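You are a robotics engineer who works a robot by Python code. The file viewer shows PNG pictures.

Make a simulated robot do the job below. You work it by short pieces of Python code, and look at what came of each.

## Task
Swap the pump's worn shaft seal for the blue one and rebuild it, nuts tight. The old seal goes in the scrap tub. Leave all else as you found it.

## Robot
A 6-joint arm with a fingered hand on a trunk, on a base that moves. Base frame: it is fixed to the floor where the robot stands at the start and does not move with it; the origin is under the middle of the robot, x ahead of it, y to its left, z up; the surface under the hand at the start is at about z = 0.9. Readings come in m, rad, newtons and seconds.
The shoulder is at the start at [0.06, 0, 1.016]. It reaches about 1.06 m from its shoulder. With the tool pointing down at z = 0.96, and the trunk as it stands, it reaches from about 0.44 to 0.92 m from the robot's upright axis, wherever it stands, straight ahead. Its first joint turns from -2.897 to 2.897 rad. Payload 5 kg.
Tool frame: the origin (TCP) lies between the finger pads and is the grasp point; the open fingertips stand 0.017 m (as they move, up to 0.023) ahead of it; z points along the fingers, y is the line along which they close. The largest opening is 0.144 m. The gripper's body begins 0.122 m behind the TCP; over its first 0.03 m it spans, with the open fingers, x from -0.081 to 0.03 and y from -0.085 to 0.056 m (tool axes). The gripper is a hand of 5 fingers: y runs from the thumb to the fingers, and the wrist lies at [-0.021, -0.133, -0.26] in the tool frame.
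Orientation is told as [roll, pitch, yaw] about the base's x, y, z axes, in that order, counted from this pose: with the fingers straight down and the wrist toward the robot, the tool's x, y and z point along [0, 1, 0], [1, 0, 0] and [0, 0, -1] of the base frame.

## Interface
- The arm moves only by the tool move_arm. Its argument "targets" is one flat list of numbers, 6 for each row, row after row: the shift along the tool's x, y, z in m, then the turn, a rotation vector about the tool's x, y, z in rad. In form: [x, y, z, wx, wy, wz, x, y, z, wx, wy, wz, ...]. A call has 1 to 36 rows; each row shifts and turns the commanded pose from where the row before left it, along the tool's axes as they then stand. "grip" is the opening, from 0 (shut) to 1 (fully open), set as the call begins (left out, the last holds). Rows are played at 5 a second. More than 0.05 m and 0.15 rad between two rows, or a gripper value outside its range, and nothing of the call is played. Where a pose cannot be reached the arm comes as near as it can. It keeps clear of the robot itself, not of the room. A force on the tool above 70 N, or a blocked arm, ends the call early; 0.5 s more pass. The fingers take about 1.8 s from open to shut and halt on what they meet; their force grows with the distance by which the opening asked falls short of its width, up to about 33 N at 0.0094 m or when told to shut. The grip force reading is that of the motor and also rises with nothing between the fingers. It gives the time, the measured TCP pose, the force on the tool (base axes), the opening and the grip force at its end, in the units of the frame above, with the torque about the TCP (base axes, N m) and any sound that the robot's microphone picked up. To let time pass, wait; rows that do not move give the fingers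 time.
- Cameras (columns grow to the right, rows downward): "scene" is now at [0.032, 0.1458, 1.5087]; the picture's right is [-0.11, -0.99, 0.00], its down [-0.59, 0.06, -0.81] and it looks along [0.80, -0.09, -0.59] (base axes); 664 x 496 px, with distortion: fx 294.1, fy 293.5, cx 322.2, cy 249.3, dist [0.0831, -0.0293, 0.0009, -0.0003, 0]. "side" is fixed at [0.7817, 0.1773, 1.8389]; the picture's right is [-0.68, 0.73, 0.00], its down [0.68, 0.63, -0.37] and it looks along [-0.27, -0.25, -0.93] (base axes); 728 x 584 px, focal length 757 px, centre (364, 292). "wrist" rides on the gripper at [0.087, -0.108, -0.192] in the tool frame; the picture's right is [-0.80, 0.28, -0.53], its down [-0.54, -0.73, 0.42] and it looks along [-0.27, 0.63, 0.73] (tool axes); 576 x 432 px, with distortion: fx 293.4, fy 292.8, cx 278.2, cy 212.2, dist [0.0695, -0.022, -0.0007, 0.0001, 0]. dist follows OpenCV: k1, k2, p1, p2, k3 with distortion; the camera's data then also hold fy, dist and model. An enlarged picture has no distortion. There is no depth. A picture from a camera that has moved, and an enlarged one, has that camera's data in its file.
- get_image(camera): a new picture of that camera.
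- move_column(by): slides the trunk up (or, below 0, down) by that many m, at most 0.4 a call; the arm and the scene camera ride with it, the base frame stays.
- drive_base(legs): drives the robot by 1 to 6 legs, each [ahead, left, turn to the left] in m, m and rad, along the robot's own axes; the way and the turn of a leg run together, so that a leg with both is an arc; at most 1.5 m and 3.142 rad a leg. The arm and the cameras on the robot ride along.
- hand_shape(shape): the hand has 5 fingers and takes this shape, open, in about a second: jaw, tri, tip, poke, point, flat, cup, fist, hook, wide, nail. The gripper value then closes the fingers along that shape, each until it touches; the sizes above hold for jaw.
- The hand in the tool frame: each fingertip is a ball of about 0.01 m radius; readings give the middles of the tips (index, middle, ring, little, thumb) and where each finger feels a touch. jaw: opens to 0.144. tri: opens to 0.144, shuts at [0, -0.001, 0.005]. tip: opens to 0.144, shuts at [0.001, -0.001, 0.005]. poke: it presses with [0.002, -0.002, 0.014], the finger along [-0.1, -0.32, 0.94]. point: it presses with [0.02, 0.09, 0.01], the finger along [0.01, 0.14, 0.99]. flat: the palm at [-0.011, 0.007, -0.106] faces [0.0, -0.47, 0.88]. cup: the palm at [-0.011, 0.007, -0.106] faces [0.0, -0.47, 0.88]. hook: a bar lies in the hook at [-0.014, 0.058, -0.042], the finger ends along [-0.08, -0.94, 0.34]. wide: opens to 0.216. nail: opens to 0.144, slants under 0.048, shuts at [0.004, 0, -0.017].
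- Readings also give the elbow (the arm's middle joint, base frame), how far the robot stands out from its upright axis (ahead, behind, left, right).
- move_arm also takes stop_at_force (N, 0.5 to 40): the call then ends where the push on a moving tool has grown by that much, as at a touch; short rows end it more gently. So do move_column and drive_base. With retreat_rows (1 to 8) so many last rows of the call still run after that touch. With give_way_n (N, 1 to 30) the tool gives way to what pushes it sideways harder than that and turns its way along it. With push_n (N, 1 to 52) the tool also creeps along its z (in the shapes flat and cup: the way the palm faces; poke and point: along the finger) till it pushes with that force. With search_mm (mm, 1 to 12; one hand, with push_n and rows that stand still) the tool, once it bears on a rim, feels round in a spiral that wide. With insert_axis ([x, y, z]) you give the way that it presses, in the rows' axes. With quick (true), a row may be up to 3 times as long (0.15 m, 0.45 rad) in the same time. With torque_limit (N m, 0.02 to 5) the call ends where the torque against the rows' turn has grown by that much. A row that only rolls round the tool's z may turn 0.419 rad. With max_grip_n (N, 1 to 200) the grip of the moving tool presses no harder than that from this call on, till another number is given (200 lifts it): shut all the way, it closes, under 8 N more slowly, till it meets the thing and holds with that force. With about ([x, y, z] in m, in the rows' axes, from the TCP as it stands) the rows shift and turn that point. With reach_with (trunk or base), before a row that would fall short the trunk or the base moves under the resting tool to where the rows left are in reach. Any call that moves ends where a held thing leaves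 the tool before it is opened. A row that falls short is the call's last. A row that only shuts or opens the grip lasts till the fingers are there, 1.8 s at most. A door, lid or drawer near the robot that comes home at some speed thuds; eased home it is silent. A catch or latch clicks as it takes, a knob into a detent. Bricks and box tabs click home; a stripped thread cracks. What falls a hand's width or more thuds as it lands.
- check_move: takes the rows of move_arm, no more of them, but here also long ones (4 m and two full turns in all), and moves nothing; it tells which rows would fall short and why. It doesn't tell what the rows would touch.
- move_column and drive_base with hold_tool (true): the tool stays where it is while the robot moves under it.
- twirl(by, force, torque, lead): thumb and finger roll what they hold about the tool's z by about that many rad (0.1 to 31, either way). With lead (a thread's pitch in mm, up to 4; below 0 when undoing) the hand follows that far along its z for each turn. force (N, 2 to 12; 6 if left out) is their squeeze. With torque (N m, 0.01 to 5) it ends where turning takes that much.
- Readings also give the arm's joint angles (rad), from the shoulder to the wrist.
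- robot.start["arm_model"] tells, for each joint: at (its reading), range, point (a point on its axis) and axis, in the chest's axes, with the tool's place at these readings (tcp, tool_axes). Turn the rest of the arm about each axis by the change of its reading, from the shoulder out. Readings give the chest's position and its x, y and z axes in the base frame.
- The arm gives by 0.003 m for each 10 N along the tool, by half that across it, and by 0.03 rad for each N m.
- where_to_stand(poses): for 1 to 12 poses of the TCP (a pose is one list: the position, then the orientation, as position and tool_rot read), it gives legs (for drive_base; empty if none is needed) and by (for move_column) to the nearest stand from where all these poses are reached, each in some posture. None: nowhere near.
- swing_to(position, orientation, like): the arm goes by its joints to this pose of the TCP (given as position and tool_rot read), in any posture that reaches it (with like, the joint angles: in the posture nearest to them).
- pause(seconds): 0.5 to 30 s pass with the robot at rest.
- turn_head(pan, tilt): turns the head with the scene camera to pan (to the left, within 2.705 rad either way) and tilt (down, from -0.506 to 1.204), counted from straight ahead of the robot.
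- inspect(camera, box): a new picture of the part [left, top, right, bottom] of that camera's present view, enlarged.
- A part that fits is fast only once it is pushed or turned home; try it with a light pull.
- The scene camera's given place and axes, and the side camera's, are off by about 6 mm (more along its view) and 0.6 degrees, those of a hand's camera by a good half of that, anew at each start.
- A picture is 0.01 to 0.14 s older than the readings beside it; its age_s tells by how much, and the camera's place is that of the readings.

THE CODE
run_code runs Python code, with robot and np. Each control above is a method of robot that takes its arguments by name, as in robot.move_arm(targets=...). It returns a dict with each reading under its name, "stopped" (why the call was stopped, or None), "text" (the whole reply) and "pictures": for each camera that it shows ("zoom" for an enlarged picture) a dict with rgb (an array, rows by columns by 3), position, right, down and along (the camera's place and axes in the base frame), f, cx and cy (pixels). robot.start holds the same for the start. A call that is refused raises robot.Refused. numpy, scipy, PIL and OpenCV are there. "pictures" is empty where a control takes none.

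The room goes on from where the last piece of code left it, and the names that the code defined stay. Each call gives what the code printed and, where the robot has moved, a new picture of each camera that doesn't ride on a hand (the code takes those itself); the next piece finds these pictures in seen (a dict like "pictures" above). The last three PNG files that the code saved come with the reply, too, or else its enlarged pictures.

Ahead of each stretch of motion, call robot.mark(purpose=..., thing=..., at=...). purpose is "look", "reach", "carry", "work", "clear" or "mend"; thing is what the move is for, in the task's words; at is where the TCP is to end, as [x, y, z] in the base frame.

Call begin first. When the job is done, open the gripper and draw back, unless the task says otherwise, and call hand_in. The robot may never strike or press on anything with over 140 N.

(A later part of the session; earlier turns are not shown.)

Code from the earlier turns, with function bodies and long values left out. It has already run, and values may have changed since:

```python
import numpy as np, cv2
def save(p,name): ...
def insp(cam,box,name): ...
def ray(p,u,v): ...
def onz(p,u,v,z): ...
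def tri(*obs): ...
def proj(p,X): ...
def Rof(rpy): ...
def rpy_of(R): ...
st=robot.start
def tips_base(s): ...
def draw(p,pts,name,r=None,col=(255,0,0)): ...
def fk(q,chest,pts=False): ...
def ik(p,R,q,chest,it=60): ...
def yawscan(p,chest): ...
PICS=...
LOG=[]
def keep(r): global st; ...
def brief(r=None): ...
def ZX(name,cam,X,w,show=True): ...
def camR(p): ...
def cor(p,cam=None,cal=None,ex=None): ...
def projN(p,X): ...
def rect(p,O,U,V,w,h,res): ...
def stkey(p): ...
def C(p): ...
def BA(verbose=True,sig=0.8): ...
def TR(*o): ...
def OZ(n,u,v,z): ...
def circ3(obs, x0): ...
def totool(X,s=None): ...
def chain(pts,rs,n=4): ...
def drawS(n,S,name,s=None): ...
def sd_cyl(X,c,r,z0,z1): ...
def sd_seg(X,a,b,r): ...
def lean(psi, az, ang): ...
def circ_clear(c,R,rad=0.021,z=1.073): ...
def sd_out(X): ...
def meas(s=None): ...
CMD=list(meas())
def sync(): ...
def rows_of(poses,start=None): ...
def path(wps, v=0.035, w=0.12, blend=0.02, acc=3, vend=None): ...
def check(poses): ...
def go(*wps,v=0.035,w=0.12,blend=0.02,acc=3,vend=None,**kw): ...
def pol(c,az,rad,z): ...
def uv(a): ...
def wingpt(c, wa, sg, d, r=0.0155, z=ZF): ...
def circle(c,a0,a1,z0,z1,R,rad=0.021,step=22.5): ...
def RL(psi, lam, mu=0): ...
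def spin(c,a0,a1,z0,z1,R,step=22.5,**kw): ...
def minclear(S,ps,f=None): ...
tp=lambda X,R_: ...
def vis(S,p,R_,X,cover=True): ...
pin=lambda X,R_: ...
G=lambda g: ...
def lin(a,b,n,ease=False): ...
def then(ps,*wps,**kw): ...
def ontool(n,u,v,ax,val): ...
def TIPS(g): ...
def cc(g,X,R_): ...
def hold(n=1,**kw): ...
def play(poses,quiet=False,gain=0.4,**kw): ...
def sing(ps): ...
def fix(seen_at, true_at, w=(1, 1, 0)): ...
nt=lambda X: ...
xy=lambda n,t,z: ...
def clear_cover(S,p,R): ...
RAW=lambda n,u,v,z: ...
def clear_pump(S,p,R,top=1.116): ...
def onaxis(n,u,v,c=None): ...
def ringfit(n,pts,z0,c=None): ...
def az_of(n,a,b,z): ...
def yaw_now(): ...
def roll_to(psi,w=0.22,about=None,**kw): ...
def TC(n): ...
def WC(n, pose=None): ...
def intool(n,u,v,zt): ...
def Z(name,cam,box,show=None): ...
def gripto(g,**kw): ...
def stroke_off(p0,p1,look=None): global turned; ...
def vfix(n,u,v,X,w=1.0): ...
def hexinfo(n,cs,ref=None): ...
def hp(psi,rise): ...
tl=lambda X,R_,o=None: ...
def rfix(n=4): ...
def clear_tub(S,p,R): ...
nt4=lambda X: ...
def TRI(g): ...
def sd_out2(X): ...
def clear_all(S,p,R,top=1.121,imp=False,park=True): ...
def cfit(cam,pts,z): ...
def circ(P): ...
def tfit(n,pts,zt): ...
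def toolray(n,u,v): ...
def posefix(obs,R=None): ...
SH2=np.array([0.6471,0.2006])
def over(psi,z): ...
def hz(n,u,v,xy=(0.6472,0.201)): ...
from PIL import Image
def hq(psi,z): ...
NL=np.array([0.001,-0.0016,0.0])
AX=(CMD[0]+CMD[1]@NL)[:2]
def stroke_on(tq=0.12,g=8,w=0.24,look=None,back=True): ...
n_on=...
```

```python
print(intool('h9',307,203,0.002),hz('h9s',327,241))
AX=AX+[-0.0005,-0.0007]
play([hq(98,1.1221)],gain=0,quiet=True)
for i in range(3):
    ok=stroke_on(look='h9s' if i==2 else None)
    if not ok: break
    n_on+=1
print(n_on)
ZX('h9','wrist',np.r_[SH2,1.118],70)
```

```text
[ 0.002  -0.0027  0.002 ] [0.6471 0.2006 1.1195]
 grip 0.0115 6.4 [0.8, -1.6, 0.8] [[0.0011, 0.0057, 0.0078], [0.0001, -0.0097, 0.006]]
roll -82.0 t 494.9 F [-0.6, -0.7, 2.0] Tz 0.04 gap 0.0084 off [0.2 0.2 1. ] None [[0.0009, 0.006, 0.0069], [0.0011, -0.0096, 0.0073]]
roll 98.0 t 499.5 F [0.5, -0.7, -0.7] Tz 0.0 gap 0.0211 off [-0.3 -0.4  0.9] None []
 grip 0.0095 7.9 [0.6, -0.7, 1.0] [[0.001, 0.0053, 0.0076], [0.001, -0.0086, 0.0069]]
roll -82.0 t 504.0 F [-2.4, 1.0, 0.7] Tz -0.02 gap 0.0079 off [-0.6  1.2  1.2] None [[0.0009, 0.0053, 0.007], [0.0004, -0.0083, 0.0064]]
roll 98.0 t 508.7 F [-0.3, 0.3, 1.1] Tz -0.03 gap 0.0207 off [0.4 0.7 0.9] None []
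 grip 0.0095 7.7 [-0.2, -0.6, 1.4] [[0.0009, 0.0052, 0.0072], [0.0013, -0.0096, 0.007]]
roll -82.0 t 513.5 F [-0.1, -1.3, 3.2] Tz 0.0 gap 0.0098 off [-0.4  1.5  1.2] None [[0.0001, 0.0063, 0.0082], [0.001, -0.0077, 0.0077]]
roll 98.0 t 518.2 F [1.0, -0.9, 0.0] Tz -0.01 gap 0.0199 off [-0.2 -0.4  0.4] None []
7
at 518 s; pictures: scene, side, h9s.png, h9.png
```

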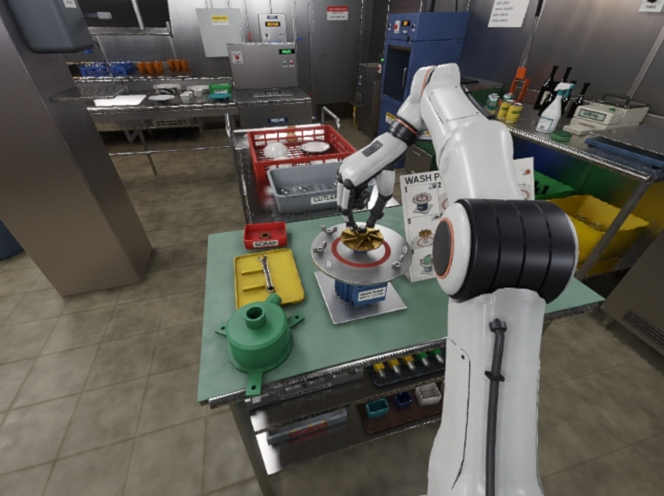

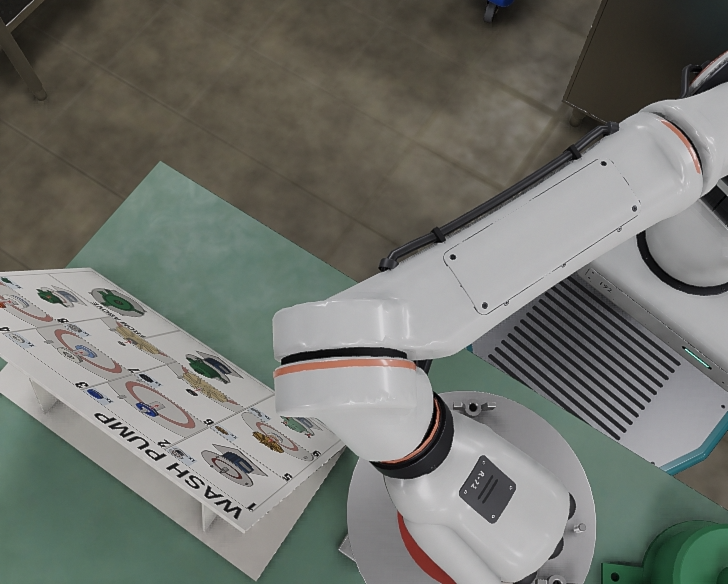

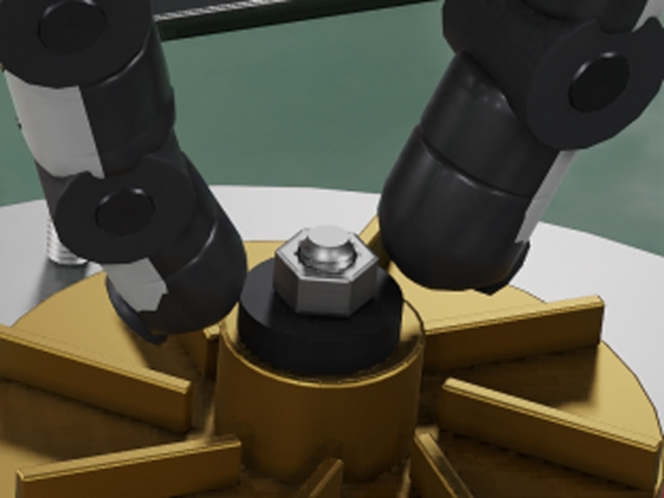

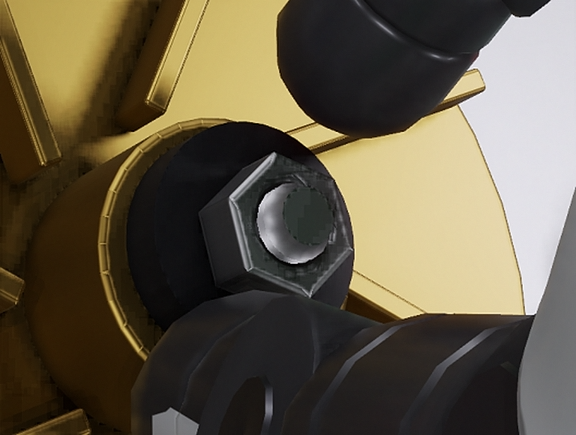

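```python
print(hz('h9s',326,253))
play([hq(98,1.1217)],gain=0,quiet=True)
gripto(0,max_grip_n=12)
print(' grip',st['finger_gap'],st['grasp_force'],st['ft_force'],[t for t in st['touch'] if t])
roll_to(-82,w=0.16,torque_limit=0.10)
print(st['stopped'],st['text'][-300:])
ZX('h9','wrist',np.r_[SH2,1.118],70)
```

```text
[0.6471 0.2006 1.1175]
 grip 0.0102 6.7 [0.6, -0.8, 1.6] [[0.002, 0.0082, 0.0101], [0.0007, -0.0078, 0.0082]]
roll -82.0 t 524.0 F [-3.1, 1.8, 12.3] Tz 0.01 gap 0.0035 off [0.1 1.4 5.5] None [[0.0006, 0.0048, 0.013], [0.0004, -0.0043, 0.0085]]
None 4, -3.316]
trunk travel left (down, up): [-0.425, 0.165]
robot x, y, heading: [0.0361, 0.2046, 0.004]
stands out: [0.694, 0.319, 0.319, 0.319]
chest position: [0.0356, 0.2014, 1.0142]
chest axes: [[1.0, -0.0001, -0.0004], [0.0001, 1.0, -0.0008], [0.0004, 0.0008, 1.0]]
head pan, tilt: [-0.099, 0.658]
at 524 s; pictures: scene, side, h9.png
```

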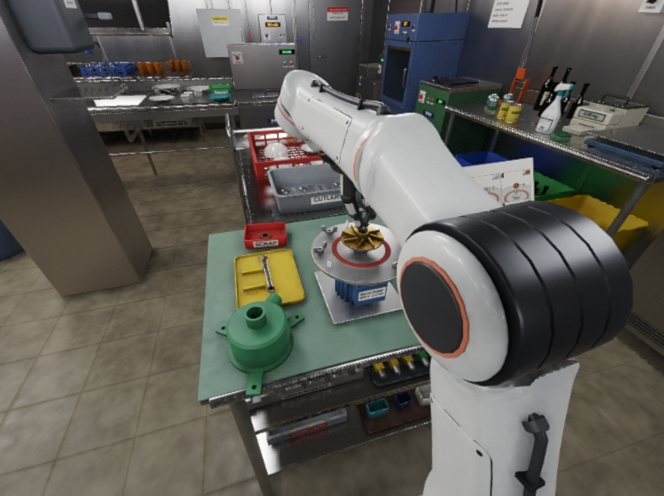

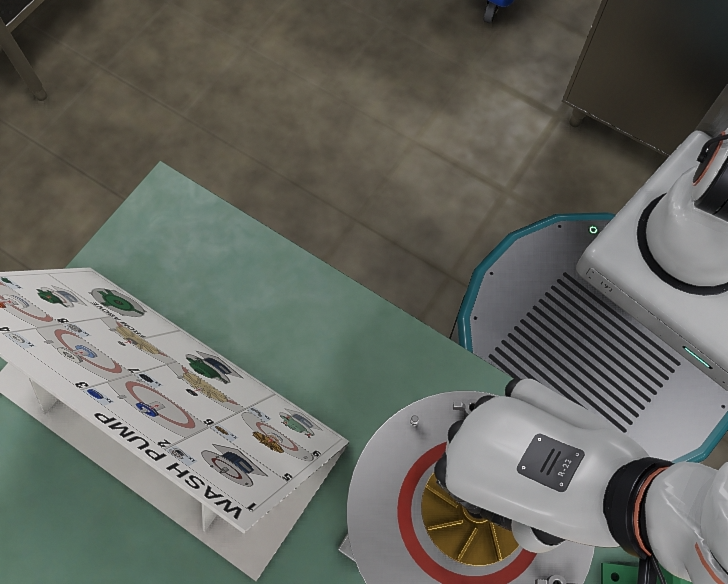

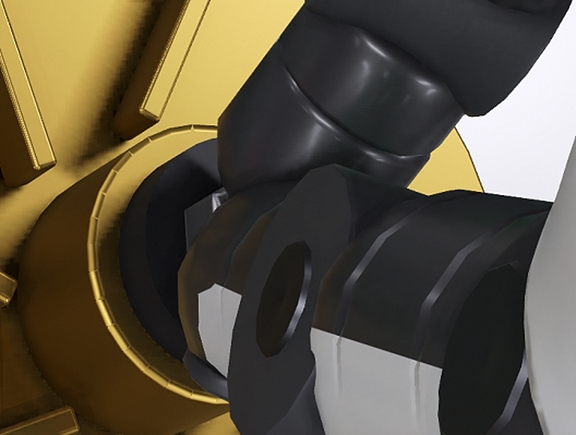

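```python
robot.mark(purpose='mend',thing='hex nut',at=list(hq(98,1.122)[0]))
gripto(0.022,max_grip_n=8)
roll_to(98,w=0.38)
ZX('h9s','scene',np.r_[SH2,1.118],40)
ZX('h9','wrist',np.r_[SH2,1.118],70)
```

```text
roll 98.0 t 529.6 F [-0.5, -0.2, 0.9] Tz 0.0 gap 0.022 off [-0.1  1.5  0.9] None []
at 530 s; pictures: scene, side, h9s.png, h9.png
```

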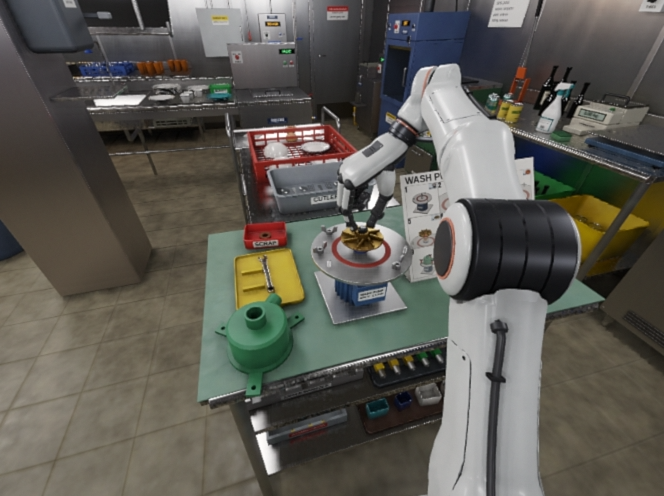

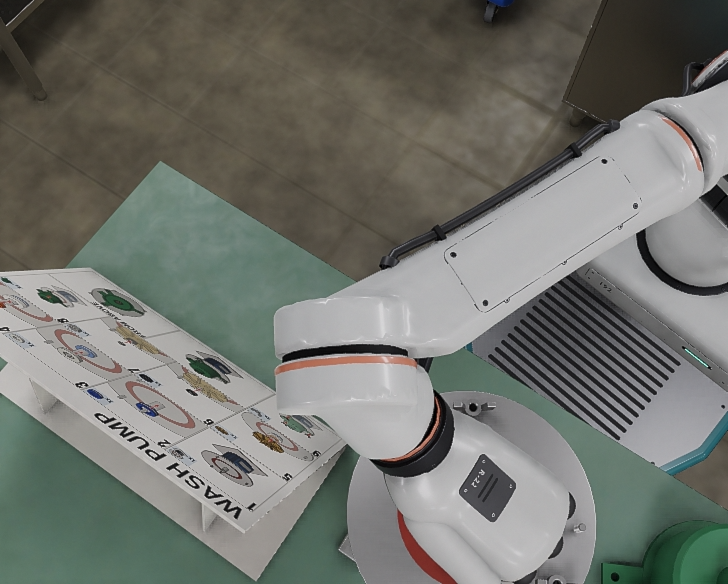

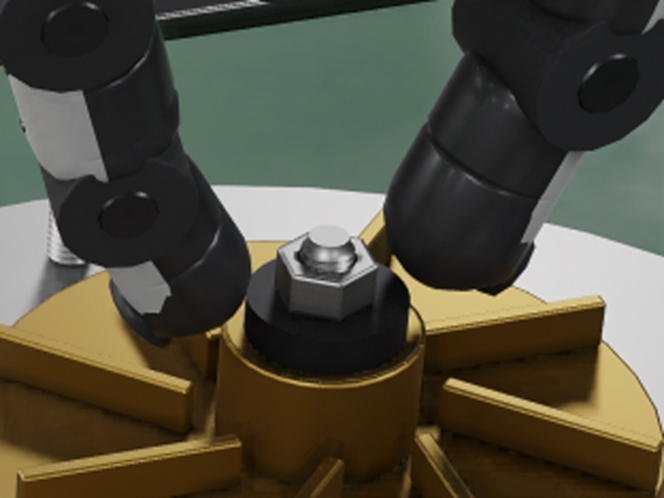

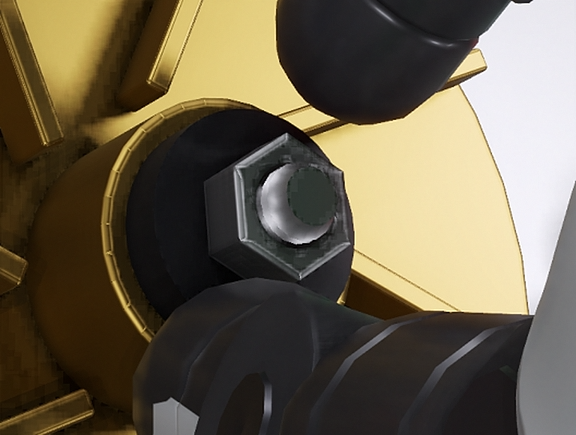

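```python
for k in ['h1w','h1s','h2w','h2s','h2z','h3w','h3s','h4w','h5w','h5z','h6z']:
    print(k,PICS[k]['rgb'].shape,round(PICS[k]['f']),np.round(PICS[k]['position'],3))
def tile(ks,name,h=432):
    ims=[np.array(Image.fromarray(PICS[k]['rgb']).resize((576,432))) for k in ks]
    rows=[np.hstack(ims[i:i+2]) for i in range(0,len(ims),2)]
    Image.fromarray(np.vstack(rows)).save(name)
tile(['h1s','h2s','h2z','h3s'],'old.png')
tile(['h1w','h2w','h5z','h6z'],'old2.png')
```

```text
h1w (435, 576, 3) 1700 [0.538 0.287 1.353]
h1s (498, 664, 3) 3251 [0.067 0.348 1.506]
h2w (435, 576, 3) 1305 [0.575 0.315 1.329]
h2s (498, 664, 3) 2804 [0.067 0.348 1.506]
h2z (435, 576, 3) 2118 [0.575 0.315 1.329]
h3w (435, 576, 3) 1763 [0.573 0.314 1.296]
h3s (498, 664, 3) 3854 [0.066 0.348 1.506]
h4w (435, 576, 3) 1765 [0.574 0.314 1.298]
h5w (435, 576, 3) 1765 [0.532 0.277 1.299]
h5z (435, 576, 3) 3527 [0.532 0.277 1.299]
h6z (435, 576, 3) 3533 [0.522 0.142 1.302]
at 530 s; pictures: old.png, old2.png
```

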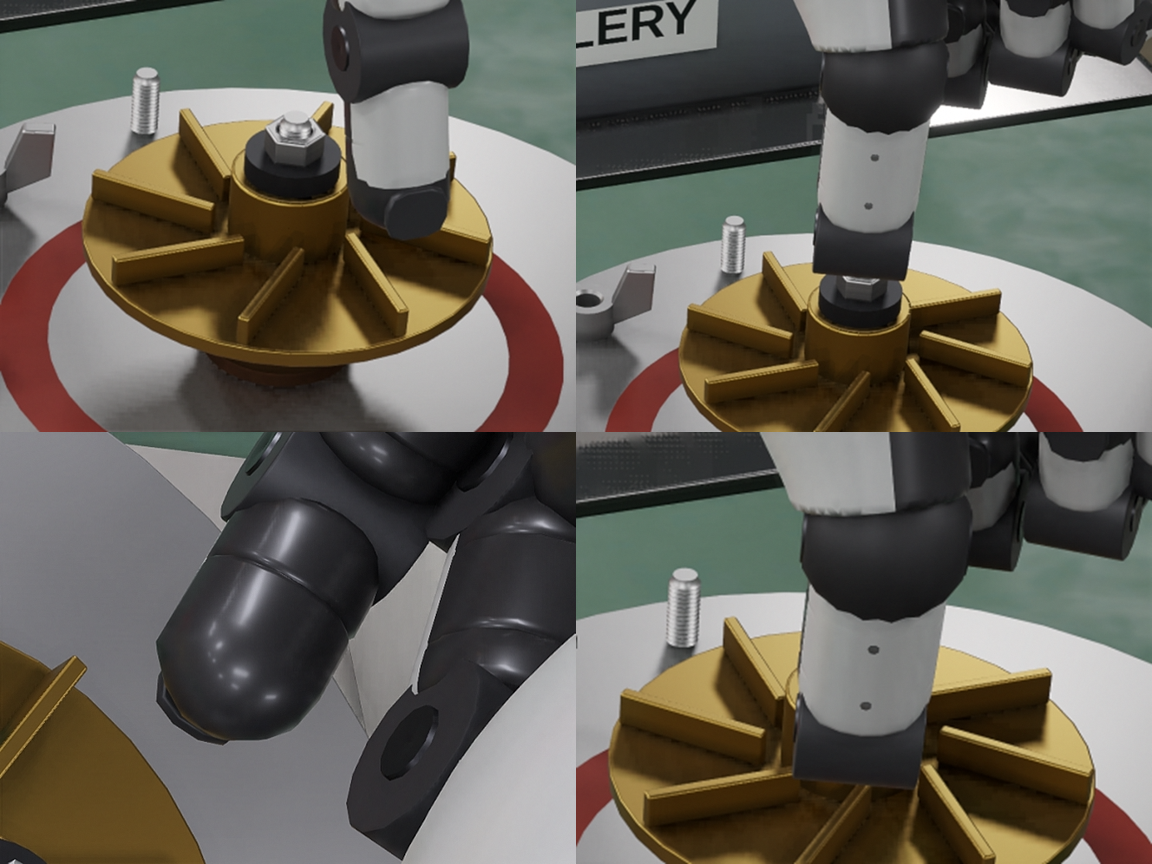

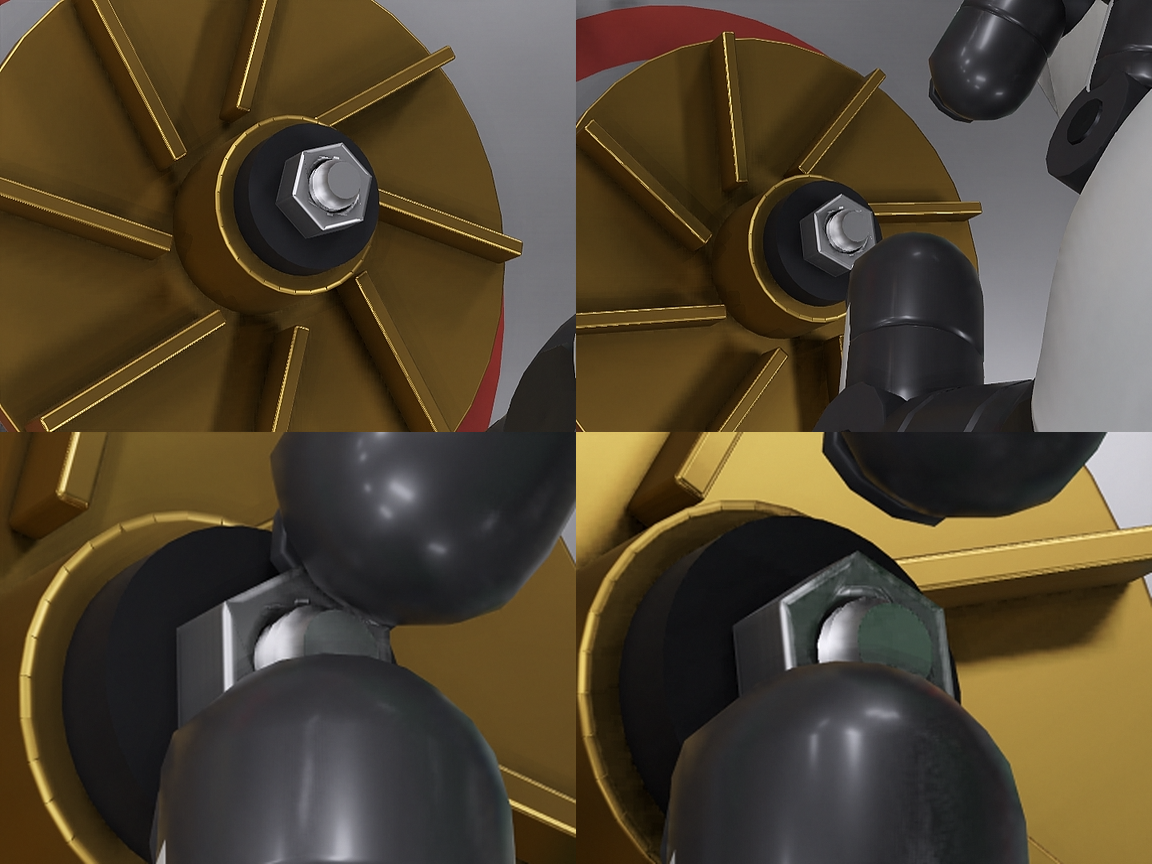

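```python
def nutdepth(n,cs,top,zt_top,R=None):
    T=intool(n,*top,zt_top)
    def cen(zt): 
        P=np.array([intool(n,u,v,zt) for u,v in cs]);return P.mean(0),P
    a,_=cen(zt_top);b,_=cen(zt_top+0.01);d=(b-a)[:2]
    t=np.dot(T[:2]-a[:2],d)/np.dot(d,d)*0.01
    c,P=cen(zt_top+t)
    ang=np.arctan2((P-c)[:,1],(P-c)[:,0]);m=np.degrees(np.angle(np.exp(6j*ang).mean())/6)
    return round(t*1e3,2),np.round((c-T)[:2]*1e3,2),'r',np.round(np.linalg.norm(P-c,axis=1).mean()*1e3,2),'corner in tool',round(m,1),'top',T
print(nutdepth('h9',[(288,132),(342,171),(352,247),(301,281),(243,243),(235,167)],(312,196),0.002))
p_=PICS['h1w']
def nutdepthW(n,cs,top):
    p=PICS[n];T=onz(p,*top,1.1206)
    def cen(z):
        P=np.array([onz(p,u,v,z) for u,v in cs]);return P.mean(0),P
    a,_=cen(1.1206);b,_=cen(1.1106);d=(b-a)[:2];t=np.dot(T[:2]-a[:2],d)/np.dot(d,d)*0.01
    c,P=cen(1.1206-t);ang=np.arctan2((P-c)[:,1],(P-c)[:,0]);m=np.degrees(np.angle(np.exp(6j*ang).mean())/6)
    return round(t*1e3,2),np.round((c-T)[:2]*1e3,2),round(m,1)
print(nutdepthW('h1w',[(343,143),(371,175),(361,222),(320,235),(292,200),(304,153)],(343,182)))
print(nutdepthW('h9',[(288,132),(342,171),(352,247),(301,281),(243,243),(235,167)],(312,196)))
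```

```text
(np.float64(3.63), array([-0.1 , -0.08]), 'r', np.float64(7.5), 'corner in tool', np.float64(2.6), 'top', array([ 0.0009, -0.0013,  0.002 ]))
(np.float64(3.65), array([-0.01, -0.01]), np.float64(9.6))
(np.float64(3.45), array([ 0.1 , -0.06]), np.float64(5.6))
at 530 s; pictures: none, as the robot has not moved
```

```python
for i in range(4):
    r=robot.get_image(camera='wrist');print(r.get('time'),r.get('ft_force'),r.get('ft_torque'),list(r.keys())[:8] if i==0 else '')
print(r['text'][:300])
```

```text
None None None ['stopped', 'text', 'taken', 'pictures']
None None None 
None None None 
None None None 
taken
at 530 s; pictures: none, as the robot has not moved
```

```python
robot.mark(purpose='work',thing='hex nut',at=list(hq(40,1.121)[0]))
play([hq(95.5,1.1208)],gain=0,quiet=True)
gripto(0,max_grip_n=8)
print(' grip',st['finger_gap'],st['grasp_force'],st['ft_force'],st['ft_torque'],[t for t in st['touch'] if t])
ZX('h10','wrist',np.r_[SH2,1.118],70)
roll_to(55,w=0.08,torque_limit=0.08)
print(st['stopped'],st['ft_torque'])
ZX('h11','wrist',np.r_[SH2,1.118],70)
```

```text
grip 0.0129 4.8 [0.5, 0.3, 3.0] [0.04, -0.04, 0.0] [[0.002, 0.0081, 0.0112], [0.0003, -0.0111, 0.0082]]
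roll 55.0 t 534.0 F [-0.6, -1.0, 4.1] Tz 0.05 gap 0.0112 off [-0.3  0.   1.1] None [[0.0, 0.0046, 0.0067], [0.0018, -0.0098, 0.0071]]
None [0.0, 0.01, 0.05]
at 534 s; pictures: scene, side, h10.png, h11.png
```

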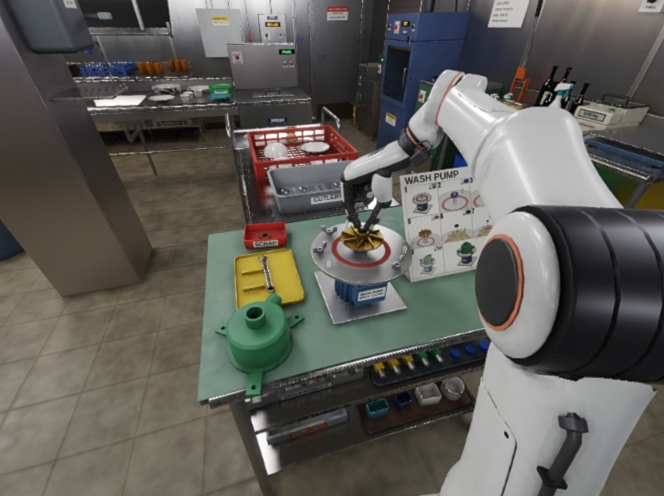

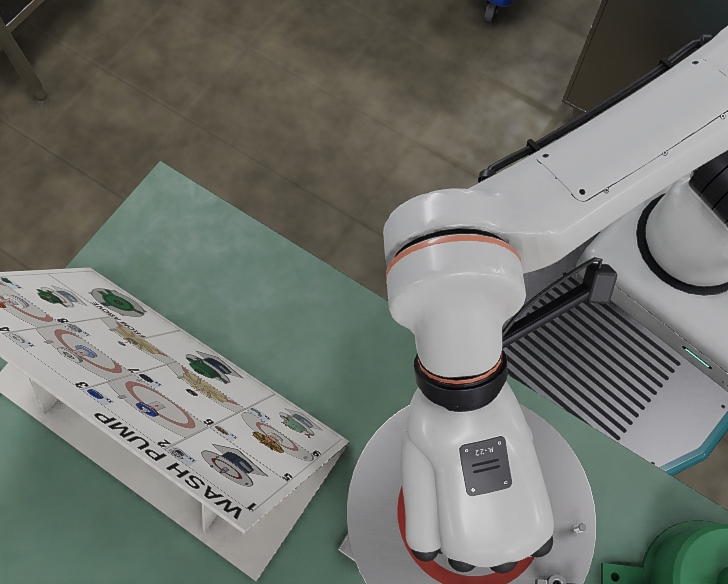

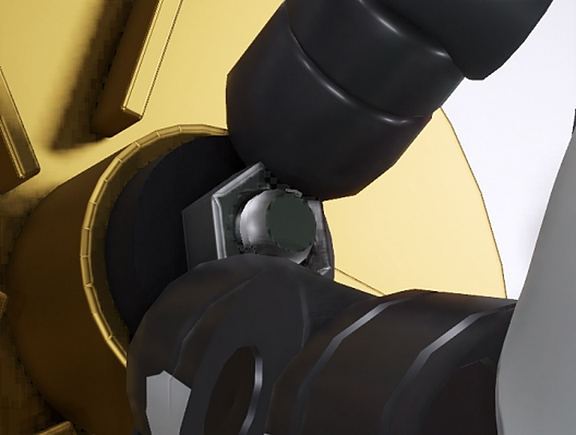

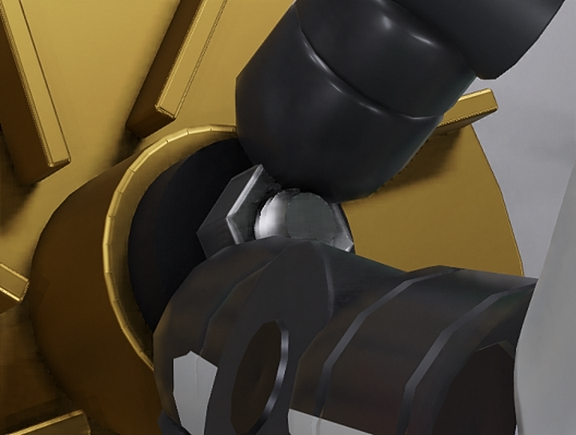

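```python
def corner_az(n,cs,top,psi,dz=0.0036,zt=0.002):
    T=intool(n,*top,zt);P=np.array([intool(n,u,v,zt+dz) for u,v in cs])-T
    a=np.degrees(np.arctan2(P[:,1],P[:,0]));return np.round(np.linalg.norm(P[:,:2],axis=1)*1e3,1),np.round(a,1),np.round((psi+90-a)%60,1)
print(corner_az('h10',[(212,196),(261,162),(333,278)],(291,222),95.5))
print(corner_az('h11',[(226,217),(259,166),(354,250)],(309,220),55))
```

```text
(array([7.5, 7.1, 8.1]), array([  -1. ,   58. , -172.8]), array([ 6.5,  7.5, 58.3]))
(array([7.5, 7. , 7.6]), array([-19.7,  37.1, 167.4]), array([44.7, 47.9, 37.6]))
at 534 s; pictures: none, as the robot has not moved
```

```python
play([hq(55,1.1185)],gain=0,grip=0,max_grip_n=14)
hold(1)
roll_to(30,w=0.06,torque_limit=0.12)
print(st['stopped'],st['ft_torque'],st['grasp_force'])
ZX('h12','wrist',np.r_[SH2,1.118],70)
```

```text
t 534.7 pos [0.6489 0.2015 1.1216] rpy [-0.3  0.  55.2] F [-0.2, -0.4, 7.9] T [-0.05, 0.03, 0.06] gap 0.011 gf 14.4 stop None
   off mm [-0.3  0.   3.1] deg [-0.16 -0.24  0.23]
    touch: [[0.0011, 0.0053, 0.0065], -, -, -, [0.0017, -0.0089, 0.006]]
t 535.0 pos [0.6488 0.2015 1.1216] rpy [-0.3  0.  55.2] F [-0.2, -0.8, 7.7] T [-0.02, 0.01, 0.09] gap 0.011 gf 14.0 stop None
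   off mm [-0.4  0.   3.1] deg [-0.16 -0.24  0.23]
    mean force: [-0.31, -1.31, 7.8] | touch: [[-0.0004, 0.0047, 0.0069], -, -, -, [0.0015, -0.0083, 0.0066]]
roll 30.0 t 537.3 F [-3.6, 3.9, 6.6] Tz 0.03 gap 0.0094 off [-0.5  3.6  2.9] None [[-0.0011, 0.0051, 0.0071], [-0.0003, -0.0085, 0.0066]]
None [0.0, 0.02, 0.03] 10.8
at 537 s; pictures: scene, side, h12.png
```

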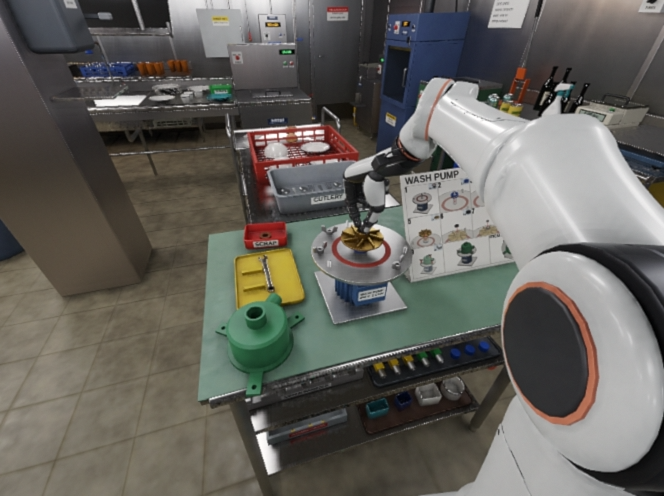

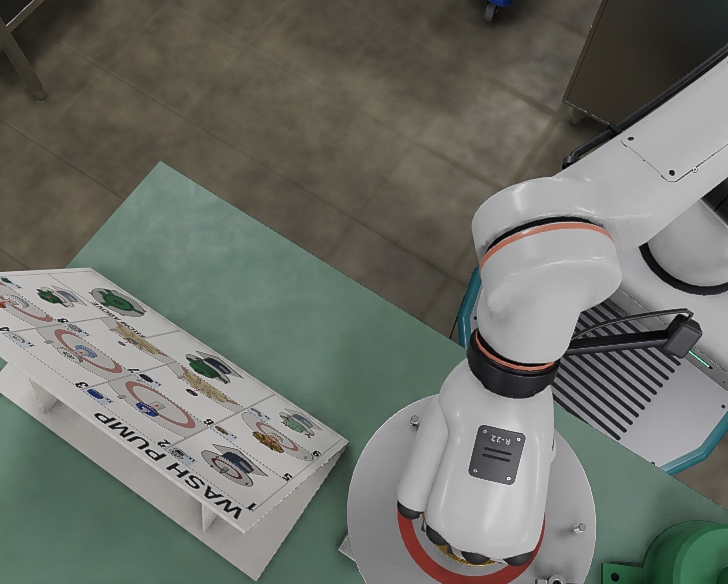

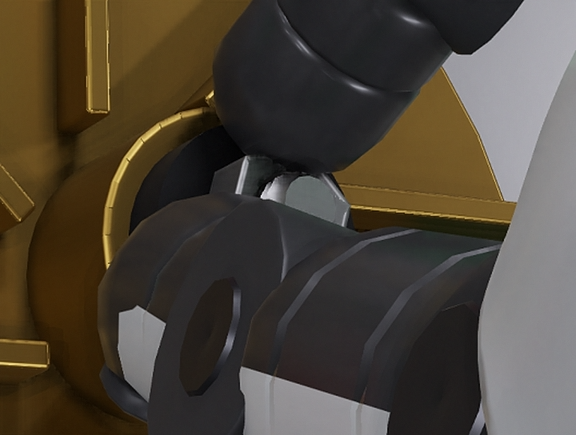

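```python
robot.mark(purpose='clear',thing='hex nut',at=list(hq(30,1.15)[0]))
play([hq(30,1.122),hq(30,1.124)],gain=0,grip=G(0.026),max_grip_n=8,quiet=True)
play(path([hq(25,1.150)],v=0.02),gain=0)
ZX('h13','wrist',np.r_[SH2,1.118],70)
Z('wf','wrist',[0,0,576,432])
ZX('ws','scene',np.array([0.74,0.45,0.915]),80)
```

```text
t 539.3 pos [0.65   0.2022 1.1498] rpy [-0.1 -0.1 25. ] F [0.3, -0.4, 0.3] T [-0.04, 0.03, 0.02] gap 0.0241 gf 0.1 stop None
   off mm [ 0.6  1.7 -0.2] deg [-0.03 -0.08 -0.02]
at 539 s; pictures: scene, side, h13.png, ws.png
```

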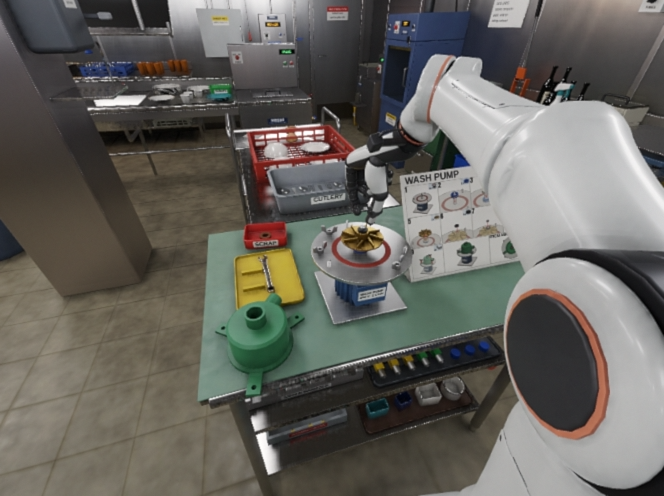

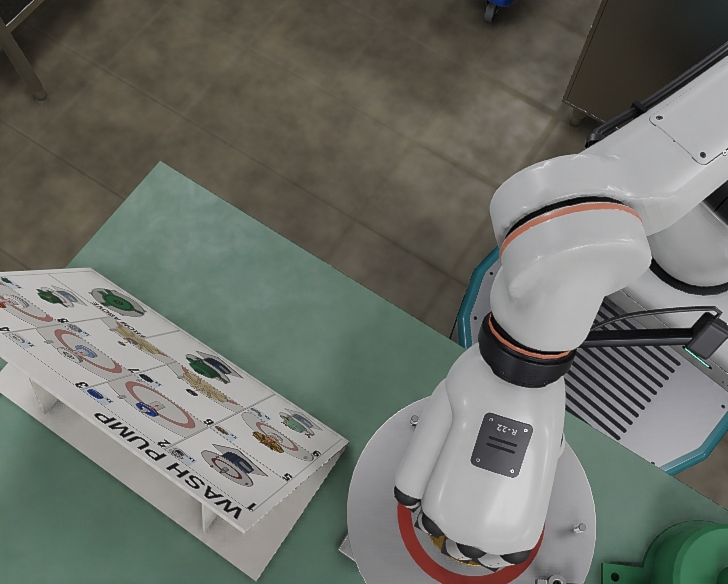

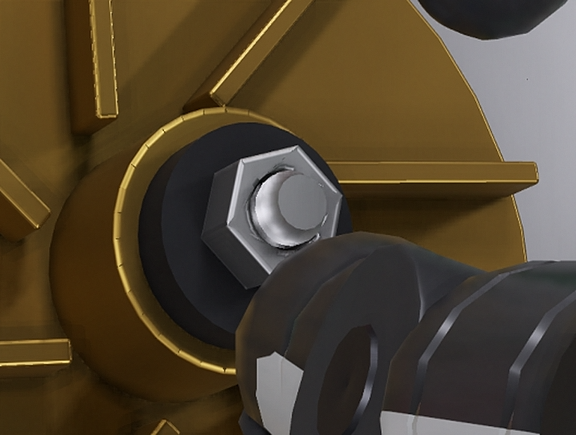

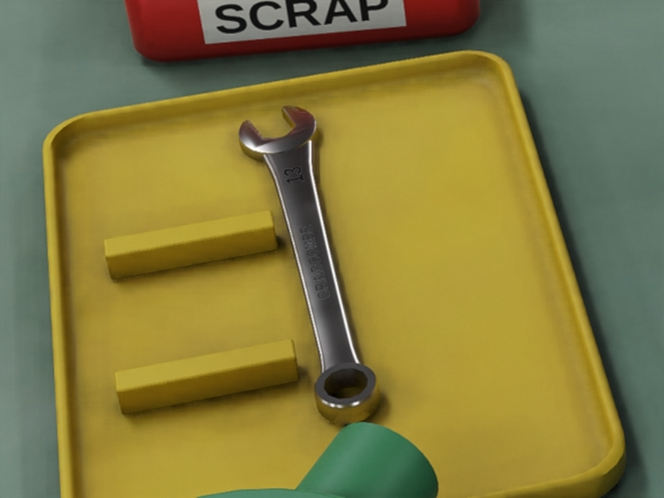

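```python
zt=CMD[0][2]-1.1206
print(corner_az('h13',[(227,224),(241,159),(298,145),(343,196)],(303,202),25,zt=zt))
T=intool('h13',303,202,zt)
for dz in (0.0034,0.0037,0.004,0.0043):
    P=np.array([intool('h13',u,v,zt+dz) for u,v in [(227,224),(241,159),(298,145),(343,196)]])-T
    print(dz,np.round((P[0]+P[3])/2*1e3,2))
ZX('wa','wrist',np.array([0.66,0.43,0.91]),96)
ZX('wb','wrist',np.array([0.81,0.47,0.91]),96)
ZX('wc','wrist',np.array([0.74,0.45,0.91]),220)
```

```text
(array([7.6, 7.5, 7.4, 7.3]), array([-39.7,  18.5,  78. , 139.9]), array([34.7, 36.5, 37. , 35.1]))
0.0034 [ 0.21 -0.17  3.4 ]
0.0037 [ 0.09 -0.02  3.7 ]
0.004 [-0.03  0.12  4.  ]
0.0043 [-0.14  0.26  4.3 ]
at 539 s; pictures: wa.png, wb.png, wc.png
```

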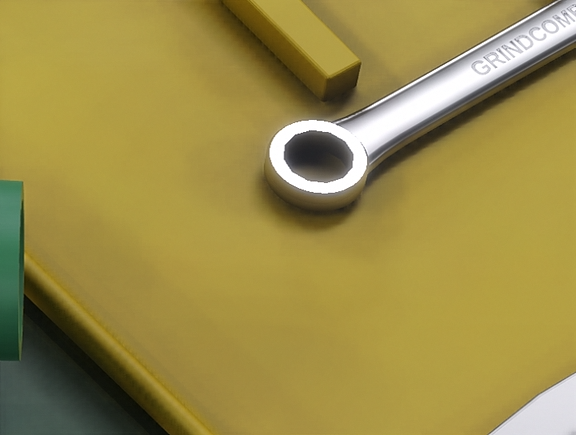

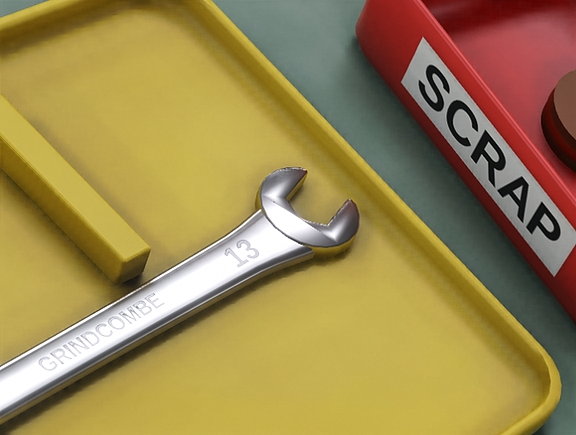

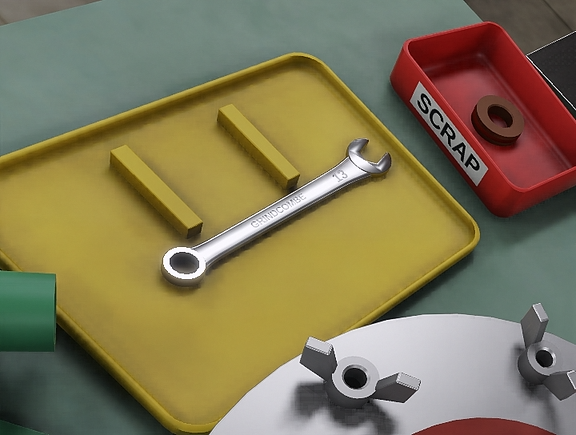

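```python
for l in LOG:
    if l.get('shape')=='nail' or (l.get('shape')=='tip' and 200<l['time']<250 and l['position'][2]>1.1 and abs(l['position'][1]-0.2)<0.01):
        tail=l['text'].split('head pan, tilt')[-1].split('\n',1)
        print(l['time'],l['shape'],l['position'],round(np.degrees(l['tool_rot'][2]),1),l['ft_force'],l['ft_torque'],l['finger_gap'],l['grasp_force'],tail[1][:260] if len(tail)>1 else '')
```

```text
158.9 nail [0.6454, 0.1994, 1.1582] -0.1 [-0.5, 0.2, -1.1] [-0.05, -0.01, -0.02] 0.1305 0.1 
163.4 nail [0.6482, 0.1969, 1.1351] -20.5 [-0.2, 0.2, -0.5] [-0.02, 0.02, -0.02] 0.0288 0.9 
164.7 nail [0.6446, 0.1963, 1.1129] -20.5 [0.7, -0.6, -0.3] [0.01, 0.03, 0.01] 0.0158 0.0 
167.2 nail [0.6451, 0.1961, 1.103] -20.5 [0.7, 0.0, 1.6] [0.0, -0.01, 0.0] 0.017 0.1 stopped in row 10: the force on the tool changed by as much as was asked; the commanded pose now lies on the row's line, as far along as the tool got
168.4 nail [0.6447, 0.1966, 1.1019] -20.5 [0.8, 0.1, -0.1] [0.01, 0.0, 0.02] 0.0132 11.8 
169.2 nail [0.6446, 0.1966, 1.102] -20.5 [1.4, -2.1, -0.8] [-0.01, 0.01, 0.02] 0.0127 12.0 
170.6 nail [0.6448, 0.1963, 1.1054] -20.5 [0.2, -0.9, -0.9] [0.03, 0.0, 0.03] 0.0095 6.1 
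171.7 nail [0.645, 0.1965, 1.1059] -20.5 [1.4, -1.6, 3.5] [0.01, 0.0, -0.04] 0.0072 20.0 
173.6 nail [0.6466, 0.195, 1.1064] 3.2 [1.5, -0.7, 4.5] [0.01, -0.02, -0.06] 0.0047 32.6 
174.3 nail [0.6469, 0.1948, 1.1063] 3.2 [1.9, -0.3, 2.1] [0.07, 0.02, 0.01] 0.0057 11.1 
195.7 nail [0.6482, 0.2007, 1.1086] 63.5 [0.1, -0.2, 0.7] [0.02, 0.0, 0.02] 0.0145 0.1 fingers rolled: -3.142
strokes: 2
196.2 nail [0.6485, 0.1972, 1.1071] 63.5 [-0.2, 0.4, 0.4] [0.04, 0.0, 0.01] 0.0184 0.0 
198.8 nail [0.6424, 0.2009, 1.1075] -58.8 [-0.4, 0.3, -0.5] [0.01, -0.01, -0.02] 0.0185 0.0 
200.2 nail [0.6427, 0.1985, 1.1068] -58.7 [0.9, -2.3, 1.4] [0.04, 0.0, -0.04] 0.0055 8.1 
203.7 nail [0.6509, 0.2005, 1.1082] 91.1 [6.5, 0.6, 4.9] [-0.01, 0.04, -0.05] 0.0052 9.0 
204.4 nail [0.6493, 0.2013, 1.1077] 91.0 [0.2, -0.2, -0.2] [0.0, 0.02, -0.02] 0.0074 0.1 
208.5 nail [0.6428, 0.2004, 1.1075] -89.0 [0.3, 0.0, 0.3] [0.03, 0.01, 0.05] 0.0205 0.1 
209.1 nail [0.643, 0.1997, 1.1081] -92.9 [-0.4, 0.0, 0.8] [-0.01, 0.03, 0.02] 0.0205 0.0 
210.6 nail [0.6433, 0.1994, 1.1076] -92.9 [-0.1, -0.8, 0.4] [0.01, 0.04, 0.01] 0.0052 6.6 
214.6 nail [0.6503, 0.1991, 1.1086] 87.1 [0.9, 1.2, 3.9] [-0.03, 0.07, 0.01] 0.0058 8.3 
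216.2 nail [0.6508, 0.1986, 1.1067] 87.0 [-0.3, -0.8, -0.3] [0.0, 0.01, 0.03] 0.0212 0.2 
219.3 nail [0.6447, 0.2017, 1.1087] -93.0 [-0.6, -0.8, 0.0] [0.01, 0.0, -0.01] 0.0208 0.0 
219.6 nail [0.6448, 0.202, 1.1085] -92.9 [0.5, -0.5, 0.2] [-0.02, 0.01, 0.0] 0.0208 0.2 
221.1 nail [0.6446, 0.2011, 1.1085] -92.9 [-0.3, -3.4, 0.7] [-0.01, 0.01, 0.0] 0.0047 8.5 
224.6 nail [0.6492, 0.1992, 1.11] 49.4 [-0.8, 1.3, 2.7] [0.01, 0.01, 0.03] 0.0018 8.2 stopped in row 16: the held thing left the tool; the commanded pose is now the measured one
226.7 nail [0.6491, 0.2005, 1.1265] 49.6 [0.2, -0.4, 0.0] [-0.03, 0.01, -0.01] 0.021 0.1 
227.6 tip [0.6492, 0.2007, 1.1266] 49.6 [-0.2, -0.1, -0.6] [0.0, -0.01, 0.02] 0.1348 0.0 
228.5 tip [0.6483, 0.2014, 1.1257] 49.6 [0.3, 0.3, 0.7] [0.0, -0.03, -0.01] 0.1213 0.1 
231.0 tip [0.6487, 0.2014, 1.1252] -71.8 [0.1, -0.5, -0.1] [-0.03, -0.07, -0.02] 0.0239 0.1 
231.5 tip [0.6466, 0.2011, 1.1233] -71.9 [0.1, 0.9, -1.1] [0.06, 0.03, 0.02] 0.0239 0.1 
233.0 tip [0.6466, 0.2006, 1.1238] -71.9 [0.9, -1.9, 0.2] [-0.02, -0.01, -0.01] 0.0071 7.9 
236.7 tip [0.6488, 0.2034, 1.1251] 98.2 [-2.4, 1.3, 2.6] [0.01, -0.01, 0.02] 0.007 7.3 
238.3 tip [0.6477, 0.2014, 1.124] 98.1 [-0.2, -1.3, 0.5] [0.02, 0.0, -0.03] 0.0225 0.0 
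241.9 tip [0.6473, 0.2002, 1.1233] -81.8 [0.1, 0.6, -0.2] [-0.01, 0.01, 0.0] 0.022 0.0 
242.4 tip [0.6463, 0.199, 1.1259] -81.8 [0.4, -0.6, 0.2] [-0.01, -0.01, -0.02] 0.022 0.0 
243.5 tip [0.6464, 0.199, 1.1259] -81.8 [0.0, 0.2, 0.5] [0.01, -0.02, 0.0] 0.0083 8.1 
247.5 tip [0.6476, 0.2017, 1.1258] 98.4 [-1.8, -1.3, 3.2] [-0.04, 0.03, 0.0] 0.0078 8.3 
249.0 tip [0.6477, 0.2023, 1.1237] 98.1 [-0.2, 0.3, -0.4] [0.02, -0.03, -0.01] 0.02 0.0
at 539 s; pictures: none, as the robot has not moved
```

```python
print(intool('h13',303,202,CMD[0][2]-1.1206), CMD[1].T@(np.r_[AX,1.1206]-CMD[0]))
robot.mark(purpose='work',thing='hex nut',at=list(hq(-25,1.119)[0]))
play(path([hq(8,1.132),hq(7,1.1205)],v=0.012),gain=0,grip=G(0.018),quiet=True)
gripto(0,max_grip_n=10)
print(' grip',st['finger_gap'],st['grasp_force'],st['ft_force'],st['ft_torque'],[t for t in st['touch'] if t])
play([hq(7,1.1185),hq(7,1.1170)],gain=0,grip=0,max_grip_n=25)
ZX('h14','wrist',np.r_[SH2,1.118],70)
```

```text
[-0.0001 -0.0015  0.0294] [ 0.001  -0.0016  0.0294]
 grip 0.0076 8.0 [-0.6, 0.7, 2.8] [0.05, 0.04, 0.01] [[0.0022, 0.0064, 0.0081], [-0.0004, -0.0081, 0.0079]]
t 542.7 pos [0.6488 0.2003 1.1246] rpy [-0.1 -0.5  7.2] F [-1.4, -1.4, 14.3] T [0.04, -0.01, -0.03] gap 0.0054 gf 4.6 stop None
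   off mm [-0.4  0.4  7.6] deg [-0.05 -0.53  0.22]
    touch: [[0.0026, 0.0055, 0.0096], -, -, -, [0.001, -0.0055, 0.0072]]
at 543 s; pictures: scene, side, h14.png
```

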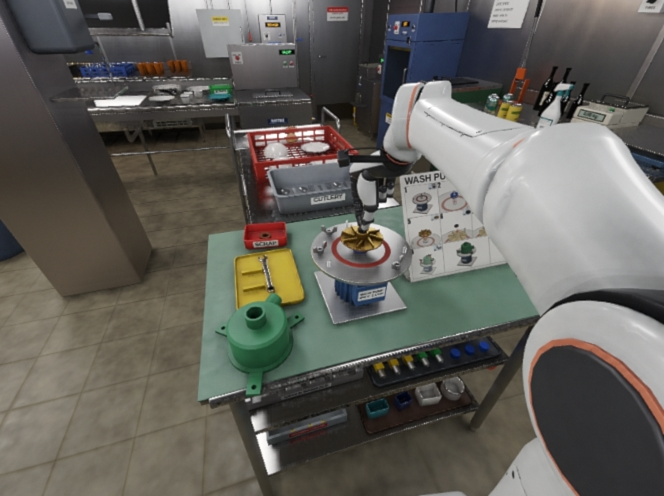

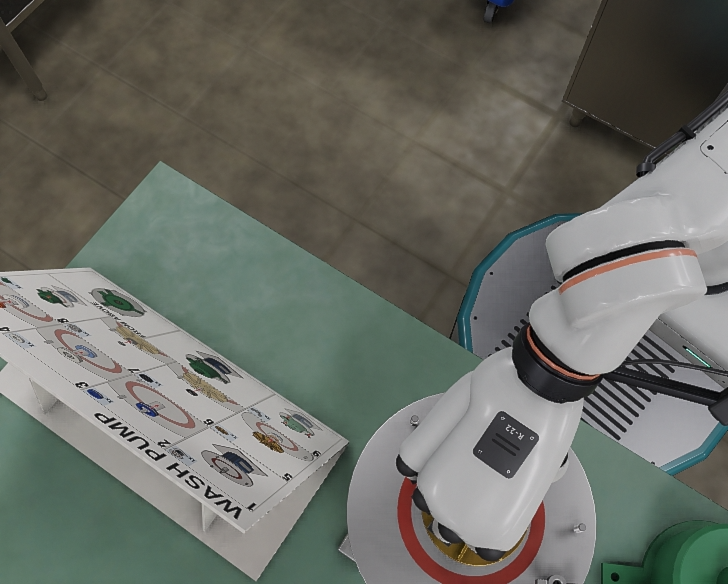

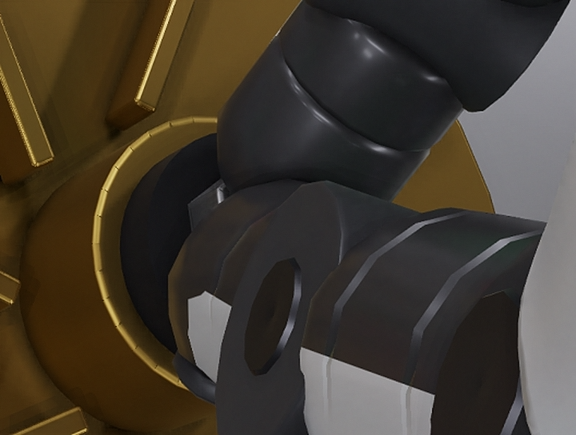

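```python
robot.mark(purpose='clear',thing='hex nut',at=list(hq(7,1.15)[0]))
play([hq(7,1.124),hq(7,1.128)],gain=0,grip=G(0.026),max_grip_n=8,quiet=True)
play(path([hq(7,1.152)],v=0.02),gain=0)
ZX('h15','wrist',np.r_[SH2,1.118],70)
tile(['h3w','h4w','h5w','h5s'],'old.png')
```

```text
t 544.8 pos [0.649  0.2022 1.1524] rpy [0.1 0.  7.2] F [-0.2, -0.6, -0.3] T [0.0, 0.02, -0.01] gap 0.0277 gf 0.1 stop None
   off mm [-0.2  2.3  0.4] deg [0.06 0.01 0.22]
at 545 s; pictures: scene, side, h15.png, old.png
```

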